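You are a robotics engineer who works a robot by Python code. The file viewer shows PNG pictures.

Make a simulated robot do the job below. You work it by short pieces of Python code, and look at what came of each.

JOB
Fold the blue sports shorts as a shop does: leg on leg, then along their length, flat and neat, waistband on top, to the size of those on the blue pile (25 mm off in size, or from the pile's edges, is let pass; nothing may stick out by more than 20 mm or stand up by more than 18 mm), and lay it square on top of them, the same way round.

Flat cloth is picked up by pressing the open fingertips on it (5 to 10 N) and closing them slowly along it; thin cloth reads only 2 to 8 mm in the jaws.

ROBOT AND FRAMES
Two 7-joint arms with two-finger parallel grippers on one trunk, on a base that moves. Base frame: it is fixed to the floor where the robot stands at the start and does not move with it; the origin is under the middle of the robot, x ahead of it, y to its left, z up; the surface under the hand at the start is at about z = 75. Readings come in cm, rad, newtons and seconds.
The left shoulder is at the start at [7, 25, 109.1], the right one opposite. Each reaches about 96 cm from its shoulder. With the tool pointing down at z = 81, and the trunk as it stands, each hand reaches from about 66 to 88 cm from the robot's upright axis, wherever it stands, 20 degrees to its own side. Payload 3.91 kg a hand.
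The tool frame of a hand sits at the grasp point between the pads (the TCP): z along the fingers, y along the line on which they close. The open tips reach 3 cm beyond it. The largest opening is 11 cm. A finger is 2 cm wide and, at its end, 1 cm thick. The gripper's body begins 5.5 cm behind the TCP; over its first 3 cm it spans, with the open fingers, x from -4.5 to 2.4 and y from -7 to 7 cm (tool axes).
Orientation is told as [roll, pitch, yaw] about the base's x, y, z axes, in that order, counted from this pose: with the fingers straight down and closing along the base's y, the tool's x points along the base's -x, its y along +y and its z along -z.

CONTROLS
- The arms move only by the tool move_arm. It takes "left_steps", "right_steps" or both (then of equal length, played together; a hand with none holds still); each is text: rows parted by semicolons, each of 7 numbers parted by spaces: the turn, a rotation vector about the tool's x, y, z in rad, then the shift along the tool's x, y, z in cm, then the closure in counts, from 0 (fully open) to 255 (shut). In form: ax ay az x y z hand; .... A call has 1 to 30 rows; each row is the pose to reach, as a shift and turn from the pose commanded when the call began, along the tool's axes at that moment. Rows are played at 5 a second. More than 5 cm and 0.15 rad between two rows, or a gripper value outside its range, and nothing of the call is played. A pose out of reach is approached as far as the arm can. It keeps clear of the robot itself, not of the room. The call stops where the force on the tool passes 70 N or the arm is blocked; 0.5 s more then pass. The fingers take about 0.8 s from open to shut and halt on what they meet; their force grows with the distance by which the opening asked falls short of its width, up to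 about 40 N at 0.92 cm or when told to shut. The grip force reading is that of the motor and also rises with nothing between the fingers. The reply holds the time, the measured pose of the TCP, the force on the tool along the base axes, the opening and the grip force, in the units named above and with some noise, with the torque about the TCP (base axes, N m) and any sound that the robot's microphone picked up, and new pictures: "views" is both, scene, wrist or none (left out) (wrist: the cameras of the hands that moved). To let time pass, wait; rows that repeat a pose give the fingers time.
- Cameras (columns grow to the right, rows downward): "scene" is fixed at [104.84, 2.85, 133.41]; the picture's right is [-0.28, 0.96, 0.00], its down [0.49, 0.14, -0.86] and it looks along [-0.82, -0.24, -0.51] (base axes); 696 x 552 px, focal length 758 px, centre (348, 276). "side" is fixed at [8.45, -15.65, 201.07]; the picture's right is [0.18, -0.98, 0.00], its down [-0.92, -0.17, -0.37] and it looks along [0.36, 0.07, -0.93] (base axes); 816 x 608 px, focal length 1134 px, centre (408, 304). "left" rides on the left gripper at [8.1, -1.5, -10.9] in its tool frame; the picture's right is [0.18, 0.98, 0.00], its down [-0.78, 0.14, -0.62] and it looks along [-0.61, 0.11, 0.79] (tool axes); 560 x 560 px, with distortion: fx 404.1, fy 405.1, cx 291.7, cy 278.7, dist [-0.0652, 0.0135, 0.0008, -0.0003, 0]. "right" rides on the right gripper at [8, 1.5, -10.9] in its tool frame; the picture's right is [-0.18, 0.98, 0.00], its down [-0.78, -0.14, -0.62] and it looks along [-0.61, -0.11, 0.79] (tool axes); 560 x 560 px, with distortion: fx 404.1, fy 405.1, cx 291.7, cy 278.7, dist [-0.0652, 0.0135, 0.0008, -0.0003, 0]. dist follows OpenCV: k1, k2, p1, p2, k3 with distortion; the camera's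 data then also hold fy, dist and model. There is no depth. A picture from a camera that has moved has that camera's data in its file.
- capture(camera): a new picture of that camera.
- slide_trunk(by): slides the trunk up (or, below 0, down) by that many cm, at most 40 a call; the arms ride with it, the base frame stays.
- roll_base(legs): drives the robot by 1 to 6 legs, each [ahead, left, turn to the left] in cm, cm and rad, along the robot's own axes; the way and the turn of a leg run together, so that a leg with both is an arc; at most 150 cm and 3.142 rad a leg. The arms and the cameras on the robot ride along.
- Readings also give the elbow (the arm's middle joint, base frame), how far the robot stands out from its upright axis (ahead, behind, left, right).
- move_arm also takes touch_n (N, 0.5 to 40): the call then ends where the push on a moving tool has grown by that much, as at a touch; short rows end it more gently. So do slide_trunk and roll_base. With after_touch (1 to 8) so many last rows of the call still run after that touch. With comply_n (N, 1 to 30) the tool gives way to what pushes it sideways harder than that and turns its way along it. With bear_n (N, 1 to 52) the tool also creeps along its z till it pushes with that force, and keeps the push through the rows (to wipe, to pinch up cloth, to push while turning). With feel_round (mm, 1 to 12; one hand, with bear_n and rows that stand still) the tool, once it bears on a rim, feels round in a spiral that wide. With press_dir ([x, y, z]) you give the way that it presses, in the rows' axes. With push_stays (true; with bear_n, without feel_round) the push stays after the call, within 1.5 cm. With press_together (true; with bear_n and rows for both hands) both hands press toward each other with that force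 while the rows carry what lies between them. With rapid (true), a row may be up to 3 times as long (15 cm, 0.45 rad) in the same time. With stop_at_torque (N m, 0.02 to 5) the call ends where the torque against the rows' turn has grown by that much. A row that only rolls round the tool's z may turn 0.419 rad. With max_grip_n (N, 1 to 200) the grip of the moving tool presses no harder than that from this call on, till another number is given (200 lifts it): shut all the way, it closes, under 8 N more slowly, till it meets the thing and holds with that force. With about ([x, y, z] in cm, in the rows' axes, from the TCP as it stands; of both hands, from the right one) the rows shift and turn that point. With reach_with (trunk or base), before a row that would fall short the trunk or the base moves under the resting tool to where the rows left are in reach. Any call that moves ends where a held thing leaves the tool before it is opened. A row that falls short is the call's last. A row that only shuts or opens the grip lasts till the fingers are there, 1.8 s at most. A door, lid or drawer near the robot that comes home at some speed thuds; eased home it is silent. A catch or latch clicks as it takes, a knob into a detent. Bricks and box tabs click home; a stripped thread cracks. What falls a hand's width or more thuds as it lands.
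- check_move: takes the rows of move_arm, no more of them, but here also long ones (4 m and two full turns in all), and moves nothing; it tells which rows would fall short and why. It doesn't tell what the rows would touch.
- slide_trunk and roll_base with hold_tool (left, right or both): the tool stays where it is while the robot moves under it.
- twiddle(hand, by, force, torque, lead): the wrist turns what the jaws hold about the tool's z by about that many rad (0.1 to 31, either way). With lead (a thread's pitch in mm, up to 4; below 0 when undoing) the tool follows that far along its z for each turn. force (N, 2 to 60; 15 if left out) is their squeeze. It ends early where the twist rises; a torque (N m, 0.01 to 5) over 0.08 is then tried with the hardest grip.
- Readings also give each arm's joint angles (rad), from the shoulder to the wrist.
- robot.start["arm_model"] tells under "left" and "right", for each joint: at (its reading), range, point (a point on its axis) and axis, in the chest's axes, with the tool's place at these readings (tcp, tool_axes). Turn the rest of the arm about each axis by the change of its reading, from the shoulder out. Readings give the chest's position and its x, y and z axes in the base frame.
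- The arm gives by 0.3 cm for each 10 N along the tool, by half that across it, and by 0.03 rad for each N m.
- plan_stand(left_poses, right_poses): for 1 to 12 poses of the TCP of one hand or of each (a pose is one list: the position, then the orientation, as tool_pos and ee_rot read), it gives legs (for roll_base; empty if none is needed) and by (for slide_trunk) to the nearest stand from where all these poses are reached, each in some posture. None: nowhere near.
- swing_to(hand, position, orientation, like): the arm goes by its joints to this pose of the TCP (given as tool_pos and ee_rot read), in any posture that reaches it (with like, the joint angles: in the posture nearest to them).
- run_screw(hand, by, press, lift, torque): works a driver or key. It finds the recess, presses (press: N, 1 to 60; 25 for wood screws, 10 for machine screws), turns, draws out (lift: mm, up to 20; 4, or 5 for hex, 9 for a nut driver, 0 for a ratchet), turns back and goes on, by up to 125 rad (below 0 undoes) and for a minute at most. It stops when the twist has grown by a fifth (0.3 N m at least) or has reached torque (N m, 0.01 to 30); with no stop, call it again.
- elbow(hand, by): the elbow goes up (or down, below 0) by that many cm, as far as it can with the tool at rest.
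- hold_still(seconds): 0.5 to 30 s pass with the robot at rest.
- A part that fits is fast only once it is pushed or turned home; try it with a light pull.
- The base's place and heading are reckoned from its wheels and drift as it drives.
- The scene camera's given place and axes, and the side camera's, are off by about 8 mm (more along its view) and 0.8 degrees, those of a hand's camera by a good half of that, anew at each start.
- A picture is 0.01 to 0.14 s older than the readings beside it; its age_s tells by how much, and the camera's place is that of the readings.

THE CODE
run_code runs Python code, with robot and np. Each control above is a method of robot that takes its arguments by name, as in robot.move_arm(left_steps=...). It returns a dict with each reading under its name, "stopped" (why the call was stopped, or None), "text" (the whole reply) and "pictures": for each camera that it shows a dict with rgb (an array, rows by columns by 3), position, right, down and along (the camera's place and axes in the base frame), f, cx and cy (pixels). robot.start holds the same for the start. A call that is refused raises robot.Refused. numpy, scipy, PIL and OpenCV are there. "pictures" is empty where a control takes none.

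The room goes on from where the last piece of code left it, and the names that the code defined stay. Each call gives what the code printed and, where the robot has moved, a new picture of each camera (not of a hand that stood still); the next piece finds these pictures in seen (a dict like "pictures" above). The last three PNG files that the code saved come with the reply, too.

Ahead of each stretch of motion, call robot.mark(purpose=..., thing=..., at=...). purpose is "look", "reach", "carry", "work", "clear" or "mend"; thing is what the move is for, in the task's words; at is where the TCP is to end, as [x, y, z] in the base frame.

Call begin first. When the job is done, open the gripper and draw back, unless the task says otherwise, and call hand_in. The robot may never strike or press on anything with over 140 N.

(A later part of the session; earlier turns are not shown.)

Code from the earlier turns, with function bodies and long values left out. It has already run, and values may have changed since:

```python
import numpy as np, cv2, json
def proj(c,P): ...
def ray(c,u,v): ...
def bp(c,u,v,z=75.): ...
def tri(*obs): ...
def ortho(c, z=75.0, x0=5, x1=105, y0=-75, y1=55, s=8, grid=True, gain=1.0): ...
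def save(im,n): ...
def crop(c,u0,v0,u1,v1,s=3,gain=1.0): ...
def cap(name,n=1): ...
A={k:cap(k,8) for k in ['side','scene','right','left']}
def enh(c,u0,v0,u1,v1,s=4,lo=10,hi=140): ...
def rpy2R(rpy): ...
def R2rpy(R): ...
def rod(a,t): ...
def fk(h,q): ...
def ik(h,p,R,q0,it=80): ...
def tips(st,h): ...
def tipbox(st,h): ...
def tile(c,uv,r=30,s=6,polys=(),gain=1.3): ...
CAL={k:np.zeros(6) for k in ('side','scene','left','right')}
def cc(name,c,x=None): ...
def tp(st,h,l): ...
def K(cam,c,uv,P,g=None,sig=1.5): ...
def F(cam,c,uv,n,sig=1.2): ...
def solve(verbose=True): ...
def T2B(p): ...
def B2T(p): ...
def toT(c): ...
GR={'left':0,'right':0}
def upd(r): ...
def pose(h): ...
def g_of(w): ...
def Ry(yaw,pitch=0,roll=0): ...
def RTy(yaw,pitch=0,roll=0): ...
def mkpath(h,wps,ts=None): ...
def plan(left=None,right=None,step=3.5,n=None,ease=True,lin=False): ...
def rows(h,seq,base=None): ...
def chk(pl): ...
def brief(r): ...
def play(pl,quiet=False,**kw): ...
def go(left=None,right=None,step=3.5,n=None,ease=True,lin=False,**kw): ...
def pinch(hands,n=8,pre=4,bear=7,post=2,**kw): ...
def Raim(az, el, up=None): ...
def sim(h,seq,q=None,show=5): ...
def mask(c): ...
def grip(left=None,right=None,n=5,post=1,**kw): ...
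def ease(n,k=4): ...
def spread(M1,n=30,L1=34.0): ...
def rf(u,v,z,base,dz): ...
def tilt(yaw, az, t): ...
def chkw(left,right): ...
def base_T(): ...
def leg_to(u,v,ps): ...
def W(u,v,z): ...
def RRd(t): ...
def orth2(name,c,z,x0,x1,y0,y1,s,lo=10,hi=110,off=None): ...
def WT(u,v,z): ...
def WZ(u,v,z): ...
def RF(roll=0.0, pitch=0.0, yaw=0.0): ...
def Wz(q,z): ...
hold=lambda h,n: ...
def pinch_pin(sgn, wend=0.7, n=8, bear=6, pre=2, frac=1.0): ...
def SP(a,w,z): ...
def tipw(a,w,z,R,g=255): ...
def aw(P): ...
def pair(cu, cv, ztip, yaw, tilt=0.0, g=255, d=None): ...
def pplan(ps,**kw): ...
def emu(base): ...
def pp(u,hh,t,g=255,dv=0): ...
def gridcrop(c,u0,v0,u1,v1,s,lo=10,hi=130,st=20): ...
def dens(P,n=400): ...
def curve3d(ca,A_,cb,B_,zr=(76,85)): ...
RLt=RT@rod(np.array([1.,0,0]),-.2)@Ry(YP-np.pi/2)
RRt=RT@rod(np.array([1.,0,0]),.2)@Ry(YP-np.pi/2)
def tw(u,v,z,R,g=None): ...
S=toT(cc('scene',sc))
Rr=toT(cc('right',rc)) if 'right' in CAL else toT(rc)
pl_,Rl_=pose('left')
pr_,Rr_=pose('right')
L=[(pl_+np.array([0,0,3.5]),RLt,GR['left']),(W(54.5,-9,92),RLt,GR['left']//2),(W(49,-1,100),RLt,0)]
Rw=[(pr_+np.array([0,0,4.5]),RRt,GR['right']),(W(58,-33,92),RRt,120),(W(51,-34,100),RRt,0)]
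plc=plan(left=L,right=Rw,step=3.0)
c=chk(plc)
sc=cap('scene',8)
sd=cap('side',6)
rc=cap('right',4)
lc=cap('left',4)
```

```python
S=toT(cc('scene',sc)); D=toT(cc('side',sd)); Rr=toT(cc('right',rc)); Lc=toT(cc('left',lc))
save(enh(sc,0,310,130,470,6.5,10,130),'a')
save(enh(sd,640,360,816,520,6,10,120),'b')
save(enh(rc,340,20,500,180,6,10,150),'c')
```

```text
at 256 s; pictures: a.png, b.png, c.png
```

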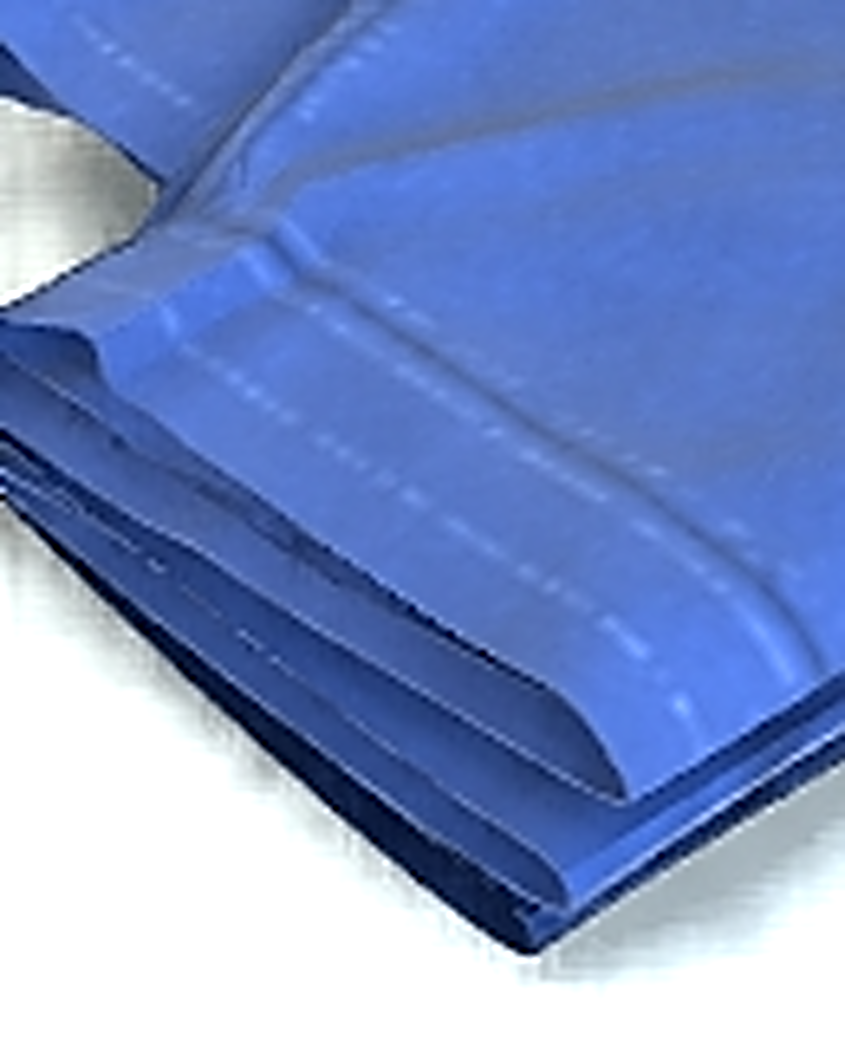

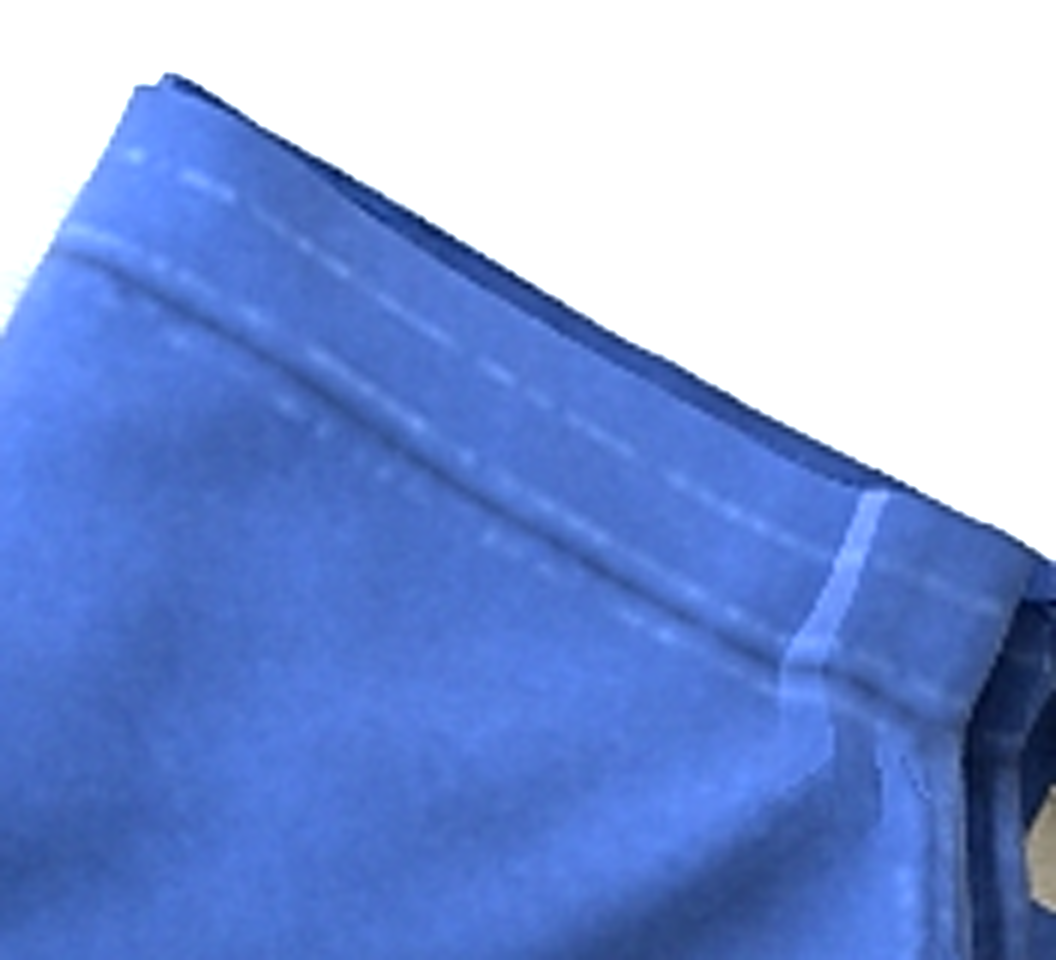

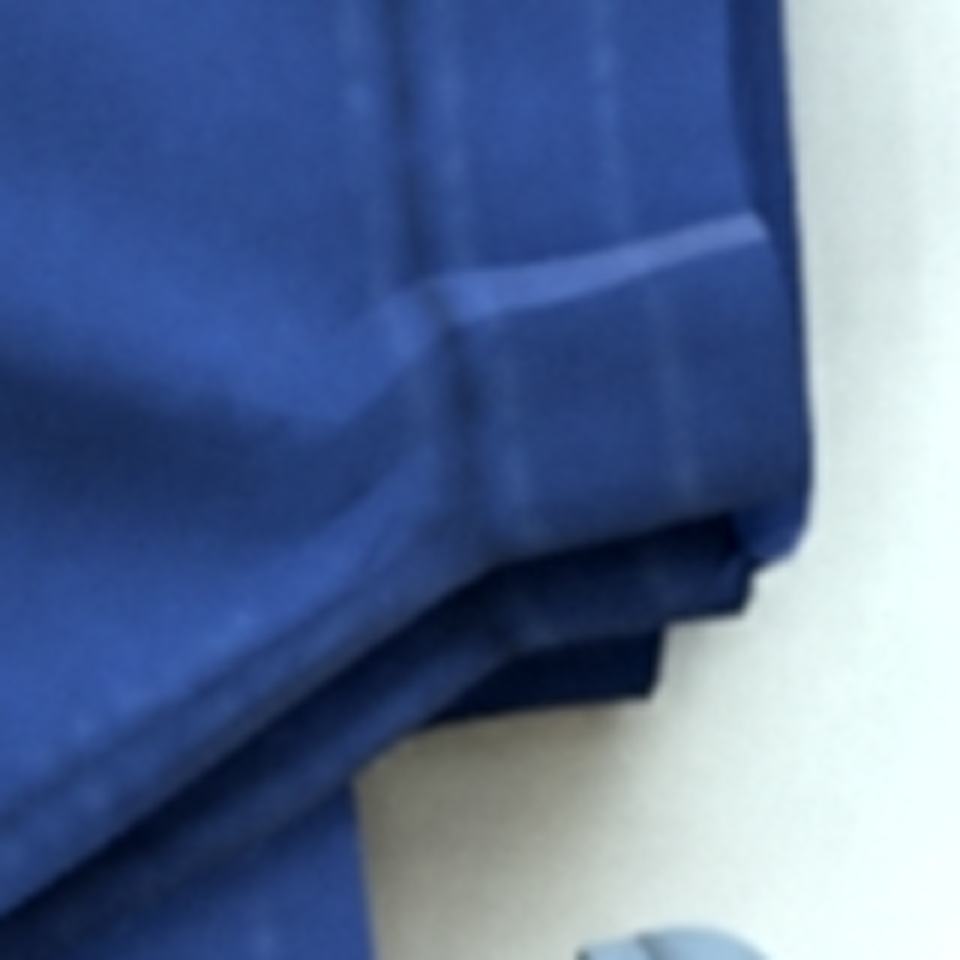

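```python
def ps(x,y): return (x/6.5-.5+0.08, 310+y/6.5-.5+0.08)
def pd(x,y): return (640+x/6-.42, 360+y/6-.42)
def pr(x,y): return (340+x/6-.42, 20+y/6-.42)
print('step top edge',tri((S,*ps(95,340)),(D,*pd(890,493)),(Rr,*pr(768,240))))
print('step top edge sc+sd',tri((S,*ps(95,340)),(D,*pd(890,493))))
print('step foot',tri((S,*ps(110,392)),(D,*pd(865,490)),(Rr,*pr(752,212))))
print('step seam top',tri((S,*ps(265,235)),(D,*pd(828,668)),(Rr,*pr(450,325))))
print('band left corner',tri((S,*ps(628,800)),(D,*pd(136,88))))
# right fold corner
print('right fold corner',tri((S,455/3.5,220+114/3.5),(Rr,165,261)))
print('near-left corner',tri((S,930/3.5,220+355/3.5),(D,552.5,565)))
for nm,px,z in [('my hem',(410,253.7),78.3),('my hem',(410,253.7),77.8),('pile hem',(372.5,263),76.8),('pile hem',(372.5,263),77.3),('pile hem2',(358,265.5),75.6)]:
    print(nm,z,np.round(bp(Rr,*px,z=z),1))
save(orth2('right',rc,79,34,70,-48,-22,26,10,150),'a')
save(orth2('scene',sc,80,34,70,-48,-10,24,10,130),'b')
save(orth2('side',sd,80,34,70,-48,-10,24,10,120),'c')
```

```text
step top edge (array([ 63.62, -29.07,  80.31]), [np.float64(0.09), np.float64(0.26), np.float64(0.26)])
step top edge sc+sd (array([ 63.68, -28.81,  80.49]), [np.float64(0.04), np.float64(0.04)])
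step foot (array([ 63.76, -28.77,  79.4 ]), [np.float64(0.12), np.float64(0.27), np.float64(0.26)])
step seam top (array([ 60.04, -29.51,  80.37]), [np.float64(0.09), np.float64(0.23), np.float64(0.23)])
band left corner (array([ 63.62, -13.76,  78.73]), [np.float64(0.01), np.float64(0.01)])
right fold corner (array([ 38.18, -41.5 ,  79.13]), [np.float64(0.07), np.float64(0.07)])
near-left corner (array([ 38.31, -14.19,  79.29]), [np.float64(0.16), np.float64(0.16)])
my hem 78.3 [ 59.6 -44.2  78.3]
my hem 77.8 [ 59.7 -44.5  77.8]
pile hem 76.8 [ 56.5 -45.4  76.8]
pile hem 77.3 [ 56.4 -45.2  77.3]
pile hem2 75.6 [ 55.2 -46.1  75.6]
at 256 s; pictures: a.png, b.png, c.png
```

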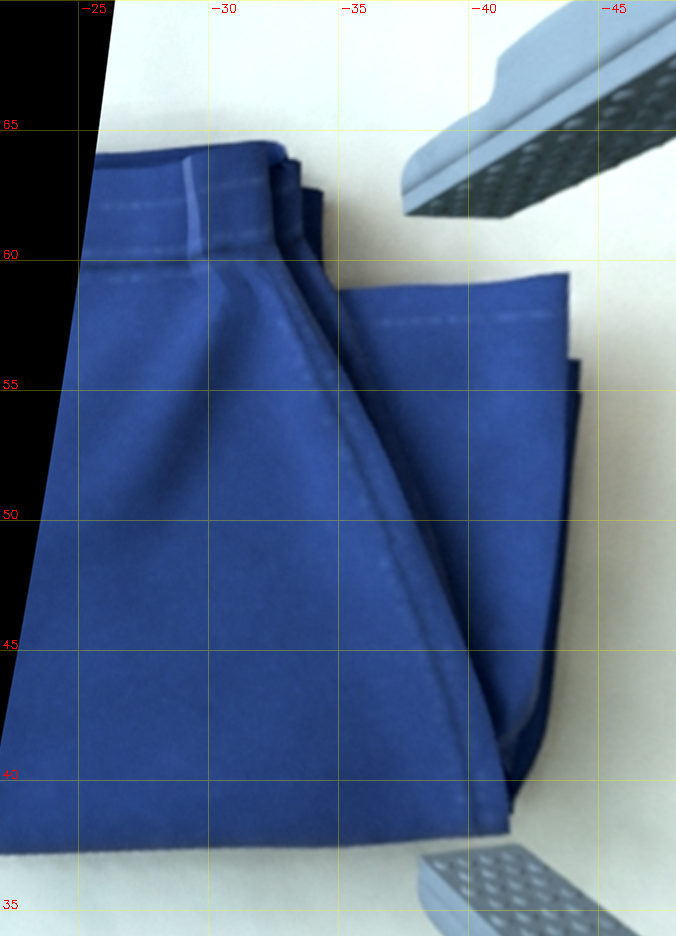

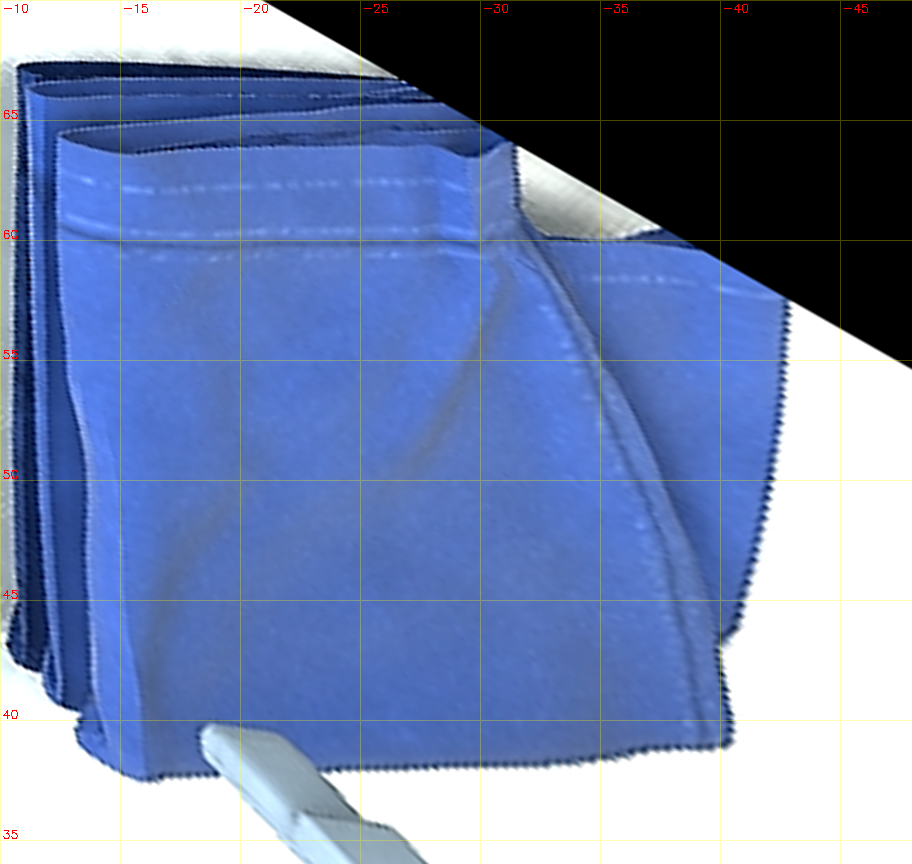

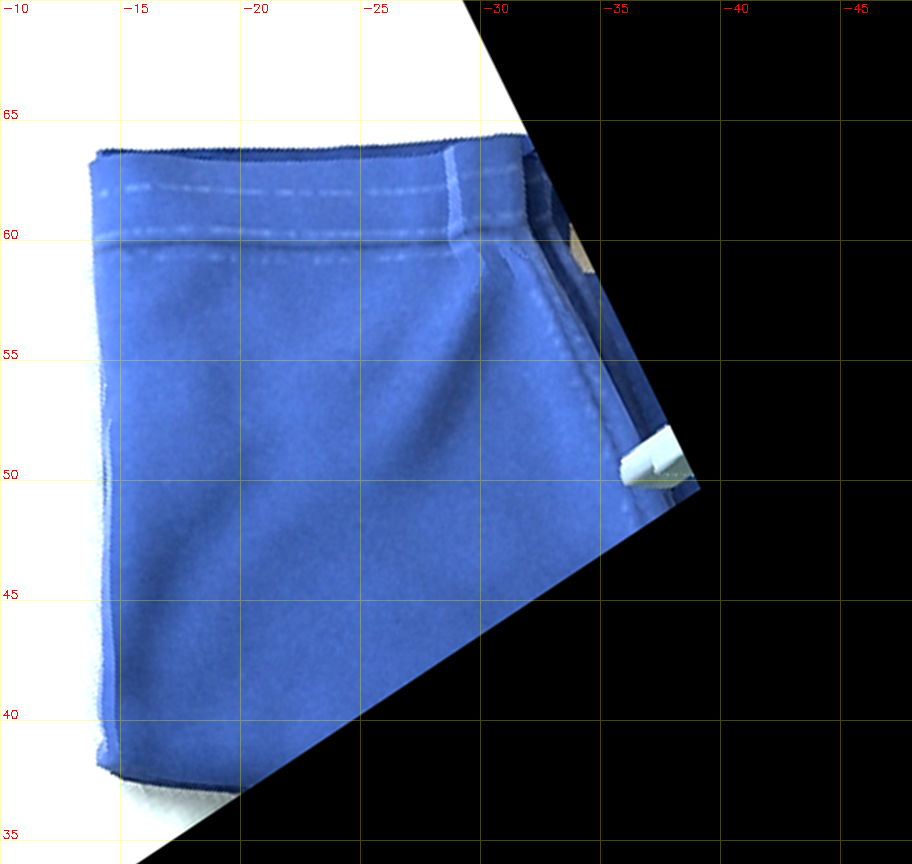

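```python
g=globals()
for k,v in list(g.items()):
    if isinstance(v,dict) and 'rgb' in v and 'position' in v:
        print(k,v['rgb'].shape,np.round(B2T(v['position']),1),np.round(B2T(v['along']),2))
    elif isinstance(v,dict) and v and all(isinstance(x,dict) and 'rgb' in x for x in v.values()):
        print('D',k,{kk:np.round(B2T(x['position']),1).tolist() for kk,x in v.items()})
print(CAL)
```

```text
D seen {'scene': [95.2, 44.1, 133.4], 'right': [52.4, -28.2, 111.8], 'left': [47.3, 9.1, 108.4], 'side': [13.9, -11.0, 201.1]}
S (552, 696, 3) [ 69.   76.4 134. ] [-0.41 -0.75 -0.52]
D P0 {'scene': [95.2, 44.1, 133.4], 'right': [45.5, -24.4, 120.9], 'left': [44.8, 24.1, 123.7], 'side': [13.9, -11.0, 201.1]}
D A {'side': [13.9, -11.0, 201.1], 'scene': [95.2, 44.1, 133.4], 'right': [45.5, -24.4, 120.9], 'left': [44.8, 24.1, 123.7]}
D C {'side': [14.1, -11.2, 200.4], 'scene': [93.6, 42.9, 134.0], 'right': [45.6, -24.0, 120.1], 'left': [45.1, 24.0, 123.6]}
D CT {'side': [17.6, -4.4, 200.6], 'scene': [68.9, 76.6, 133.8], 'right': [51.5, -4.0, 120.2], 'left': [31.9, 40.0, 123.7]}
L1 (560, 560, 3) [58.   6.7 99.9] [ 0.41  0.46 -0.79]
c1 (560, 560, 3) [58.3  6.7 99.8] [ 0.41  0.46 -0.79]
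sc (552, 696, 3) [ 95.2  44.1 133.4] [-0.66 -0.54 -0.51]
lf (560, 560, 3) [54.3 -3.  98.6] [ 0.12 -0.75 -0.65]
Rr (560, 560, 3) [ 59.6  -5.2 111. ] [ 0.09 -0.46 -0.88]
rt (560, 560, 3) [ 57.4 -29.2 101.4] [-0.1  -0.44 -0.89]
sd (608, 816, 3) [ 13.9 -11.  201.1] [ 0.3   0.2  -0.93]
RP (560, 560, 3) [ 22.3   7.8 137.8] [-0.11 -0.61 -0.79]
l0 (560, 560, 3) [75.  16.6 89.7] [-0.11  0.6  -0.79]
l1 (560, 560, 3) [76.3 15.1 89.7] [-0.11  0.6  -0.79]
cl (560, 560, 3) [25.2 -0.7 88.2] [ 0.86 -0.27 -0.42]
cr (560, 560, 3) [ 64.5  -4.1 100.6] [ 0.09 -0.46 -0.88]
cs (552, 696, 3) [ 69.   76.4 134. ] [-0.41 -0.75 -0.52]
D (608, 816, 3) [ 17.4  -4.7 200.4] [ 0.21  0.31 -0.93]
cd (608, 816, 3) [ 17.4  -4.7 200.4] [ 0.21  0.31 -0.93]
c25 (560, 560, 3) [ 51.5  -4.  143.1] [ 0.5   0.37 -0.78]
rc (560, 560, 3) [ 52.4 -28.2 111.8] [-0.1  -0.45 -0.89]
lc (560, 560, 3) [ 47.3   9.1 108.4] [ 0.12 -0.75 -0.65]
Lc (560, 560, 3) [ 39.7  26.7 108.3] [ 0.42 -0.64 -0.65]
{'side': array([ 0.  ,  0.01, -0.  ,  0.18,  0.21,  0.67]), 'scene': array([-0.01,  0.01, -0.01,  0.15, -1.52,  1.36]), 'left': array([-0.  ,  0.  ,  0.  , -0.25,  0.11,  0.23]), 'right': array([-0.01, -0.  ,  0.  ,  0.32, -0.32,  0.73])}
at 256 s; pictures: none, as the robot has not moved
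```

```python
a=orth2('scene',A['scene'],76.8,34,70,-48,-10,22,10,130)
b=orth2('right',A['right'],76.8,34,70,-48,-10,22,10,150)
c=orth2('right',rc,76.8,34,70,-48,-10,22,10,150)
save(a,'a'); save(b,'b'); save(c,'c')
```

```text
at 256 s; pictures: a.png, b.png, c.png
```

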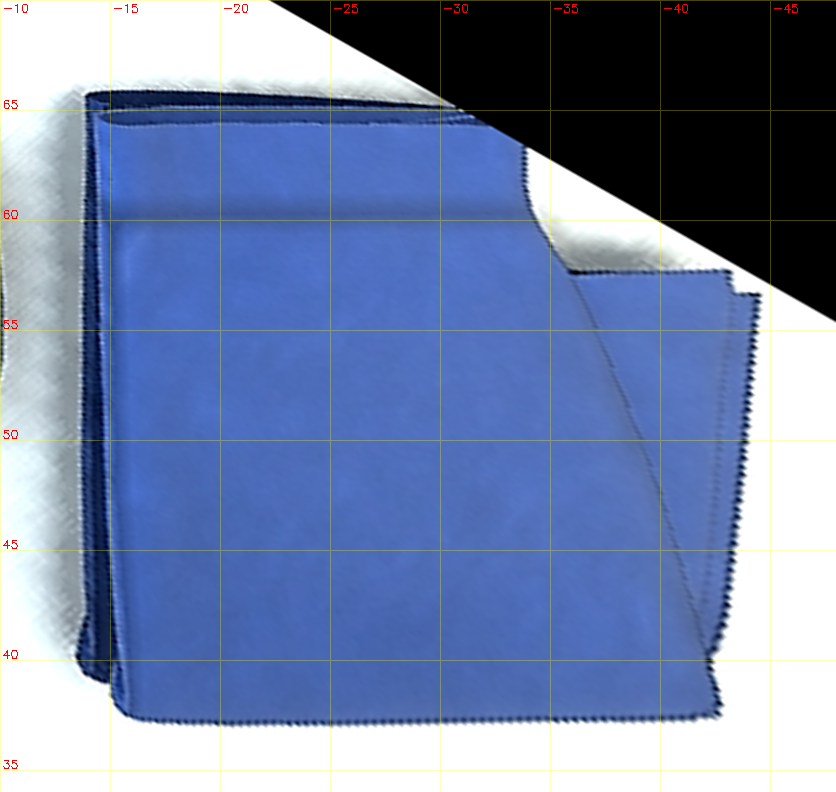

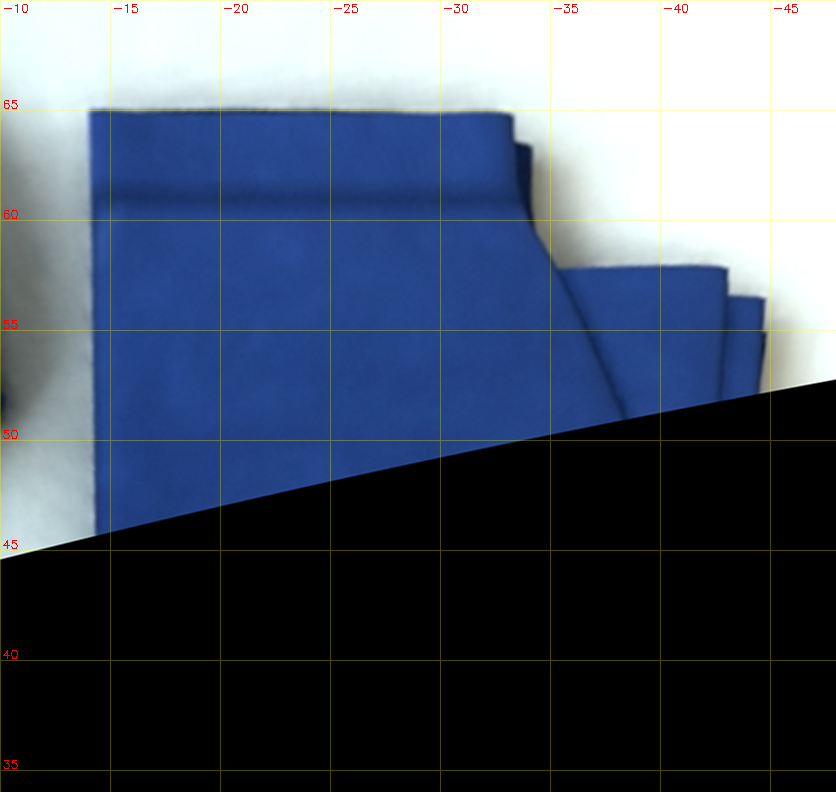

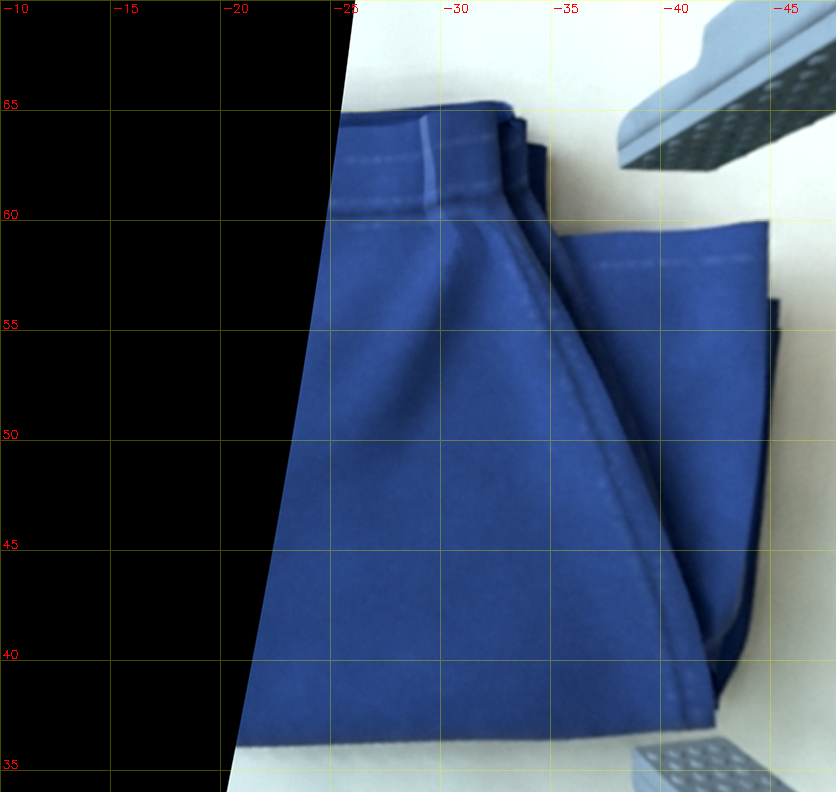

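```python
sc=cap('scene',24); sd=cap('side',24); rc=cap('right',16); lc=cap('left',16)
S=toT(cc('scene',sc)); D=toT(cc('side',sd)); Rr=toT(cc('right',rc)); Lc=toT(cc('left',lc))
Rr['position']=Rr['position']+np.array([0,0.55,0])
us=np.arange(66,35,-0.1); vs=np.arange(-12,-46,-0.1)
U,V=np.meshgrid(us,vs,indexing='ij')
def samp(C,c,z):
    P=np.stack([U,V,np.broadcast_to(z,U.shape)],-1)
    q=proj(C,P.reshape(-1,3)).reshape(U.shape+(2,)).astype(np.float32)
    f=np.log(c['f32'][...,2]+c['f32'][...,1]+5).astype(np.float32)
    return cv2.remap(f,q[...,0],q[...,1],cv2.INTER_CUBIC,borderValue=0)
def hp(a,s1=2.0,s2=8): return cv2.GaussianBlur(a,(0,0),s1)-cv2.GaussianBlur(a,(0,0),s2)
def ncc(a,b,w=14):
    G=lambda x: cv2.GaussianBlur(x,(0,0),w)
    a=np.clip(a,-.02,.02); b=np.clip(b,-.02,.02)
    return G(a*b)/np.sqrt(G(a*a)*G(b*b)+1e-14)
zs=np.arange(77,83,0.1)
vol={k:[] for k in ('SD','SR','DR','LD')}
for z in zs:
    s_,d_,r_,l_=[hp(samp(C,c,z)) for C,c in ((S,sc),(D,sd),(Rr,rc),(Lc,lc))]
    vol['SD'].append(ncc(s_,d_)); vol['SR'].append(ncc(s_,r_)); vol['DR'].append(ncc(d_,r_)); vol['LD'].append(ncc(l_,d_))
for k in vol:
    vv=np.array(vol[k]); zb=zs[vv.argmax(0)]; q=vv.max(0)
    print(k); print('      '+' '.join('%5d'%v for v in range(-16,-42,-2)))
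    for u in range(62,38,-2):
        i=np.abs(us-u).argmin()
        print('%4d  '%u+' '.join(('%5.1f'%zb[i,np.abs(vs-v).argmin()] if q[i,np.abs(vs-v).argmin()]>0.5 else '    .') for v in range(-16,-42,-2)))
im=np.hstack([np.clip(hp(samp(C,c,80.))*4000+128,0,255) for C,c in ((S,sc),(D,sd),(Rr,rc),(Lc,lc))]).astype(np.uint8)
save(np.dstack([im]*3),'a')
```

```text
SD
        -16   -18   -20   -22   -24   -26   -28   -30   -32   -34   -36   -38   -40
  62      .     .  81.7  81.6     .     .     .     .     .     .     .     .     .
  60      .  80.1  80.0  79.9  79.8  79.9  79.9     .     .     .     .     .     .
  58      .  80.1  80.0  79.9  79.9  79.9  80.2  80.3     .     .     .     .     .
  56      .  80.1  80.0  79.9  80.0  80.2  80.3  80.3  80.2     .     .     .     .
  54   80.4  80.2  80.1  80.1  82.4  80.3  80.3  80.2  80.1     .     .  77.0     .
  52   80.6  80.3  80.2  80.2  80.3  80.2  80.1  79.9  79.9  80.3     .     .     .
  50   80.7  80.4  80.2  80.2  80.2  80.0  79.9  79.8  79.7     .     .     .     .
  48   80.7  80.3  80.1  80.0     .  79.8  79.7  79.7     .     .     .     .     .
  46   80.6  80.2  80.1  77.8     .     .     .     .     .     .     .     .     .
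  44   80.5  80.3  77.5  77.6     .     .     .     .     .     .     .     .     .
  42      .     .     .     .     .     .     .     .     .     .     .     .     .
  40      .     .     .     .     .     .     .     .     .     .     .     .     .
SR
        -16   -18   -20   -22   -24   -26   -28   -30   -32   -34   -36   -38   -40
  62      .     .     .     .     .     .     .     .     .     .     .     .     .
  60      .     .     .     .     .     .     .     .     .     .     .     .     .
  58      .     .     .     .     .  82.1  80.2  80.4  80.3  80.3     .     .     .
  56      .     .     .     .  81.9  82.0  80.3  80.3  80.3  80.1  80.1     .     .
  54      .     .     .     .     .     .  80.3  80.2  80.2  80.5  80.5  80.1  79.4
  52      .     .     .  77.8  77.7  80.2  80.1  80.0  80.0  80.5  80.5  80.4     .
  50      .     .     .     .     .  79.9  79.9  79.8  79.8  80.5  80.5  80.4     .
  48      .     .     .     .     .  79.7  79.7  79.7  79.7  80.6  80.5  80.4     .
  46      .     .     .     .     .     .  79.6  79.6  79.7  80.6  80.5  80.4     .
  44      .     .  77.1  77.0     .     .     .  79.8  79.7  79.7  80.3     .     .
  42      .     .  77.0  77.0     .     .     .  79.9  79.9  79.9  79.9     .  78.5
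  40      .     .     .     .     .  79.8  79.8  79.7  79.7  79.6  79.5     .     .
DR
        -16   -18   -20   -22   -24   -26   -28   -30   -32   -34   -36   -38   -40
  62      .     .     .     .     .     .  80.8  80.8     .     .     .     .     .
  60      .     .     .     .     .     .  81.0  81.2     .     .     .     .     .
  58      .     .     .     .     .  77.0  80.9  81.5  77.0     .     .     .     .
  56      .     .     .     .     .  77.0  77.3  80.8  77.6     .     .     .     .
  54      .     .     .     .     .     .  79.1  80.5  80.4     .     .     .     .
  52      .     .     .     .     .  79.8  80.2  80.4  80.8  80.1     .     .     .
  50      .     .     .     .     .  80.2  80.1  80.2  80.5  80.0     .     .     .
  48      .     .     .     .     .  79.9  80.0  80.1     .     .     .     .     .
  46      .     .     .     .     .  79.9     .     .     .     .     .     .     .
  44      .     .     .     .     .     .     .     .     .     .     .     .     .
  42      .     .     .     .     .     .     .     .     .     .     .     .     .
  40      .     .     .     .  80.4     .     .     .     .     .     .     .     .
LD
        -16   -18   -20   -22   -24   -26   -28   -30   -32   -34   -36   -38   -40
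  62      .     .     .  79.1  78.6  80.5  80.8  81.8  82.2  82.1  81.8     .     .
  60      .  80.5  80.3  80.3  80.4  80.6  80.7     .     .  81.6  81.4  80.8     .
  58      .  80.7  80.5  80.5  80.6  80.7  80.9  77.7  77.7     .  80.6  80.3  79.7
  56      .  80.8  80.6  80.6  80.9  81.0  81.1  81.1  81.0  80.4  80.0  79.7  79.4
  54   77.0  80.9  80.8  80.7  81.0  81.0  81.0  81.0  80.9  80.3  79.4  79.2  79.0
  52   77.0  81.1  80.9  80.8  81.0  81.0  80.9  80.8  80.8     .     .  78.6  78.5
  50   81.7  81.1  80.9  80.9  80.9  80.9  80.7  80.6  80.6     .     .     .  78.4
  48   81.7  81.0  80.8  80.8  80.7  80.7  80.5  80.4     .     .     .     .     .
  46   81.5  81.0  80.8  80.7  80.5     .     .     .  78.9     .     .     .     .
  44   81.4  81.0  80.8  80.6     .     .     .     .     .     .     .     .     .
  42   81.5  81.1  80.7  80.6     .     .     .     .     .     .     .     .     .
  40   77.3     .     .     .     .     .     .     .     .     .     .     .     .
at 256 s; pictures: a.png
```

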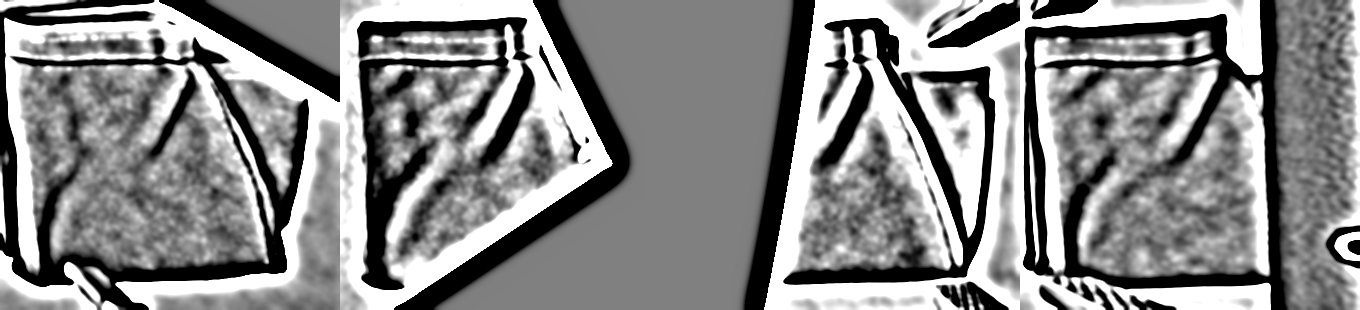

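Request:
hand_in()

```text
Handed in.
```

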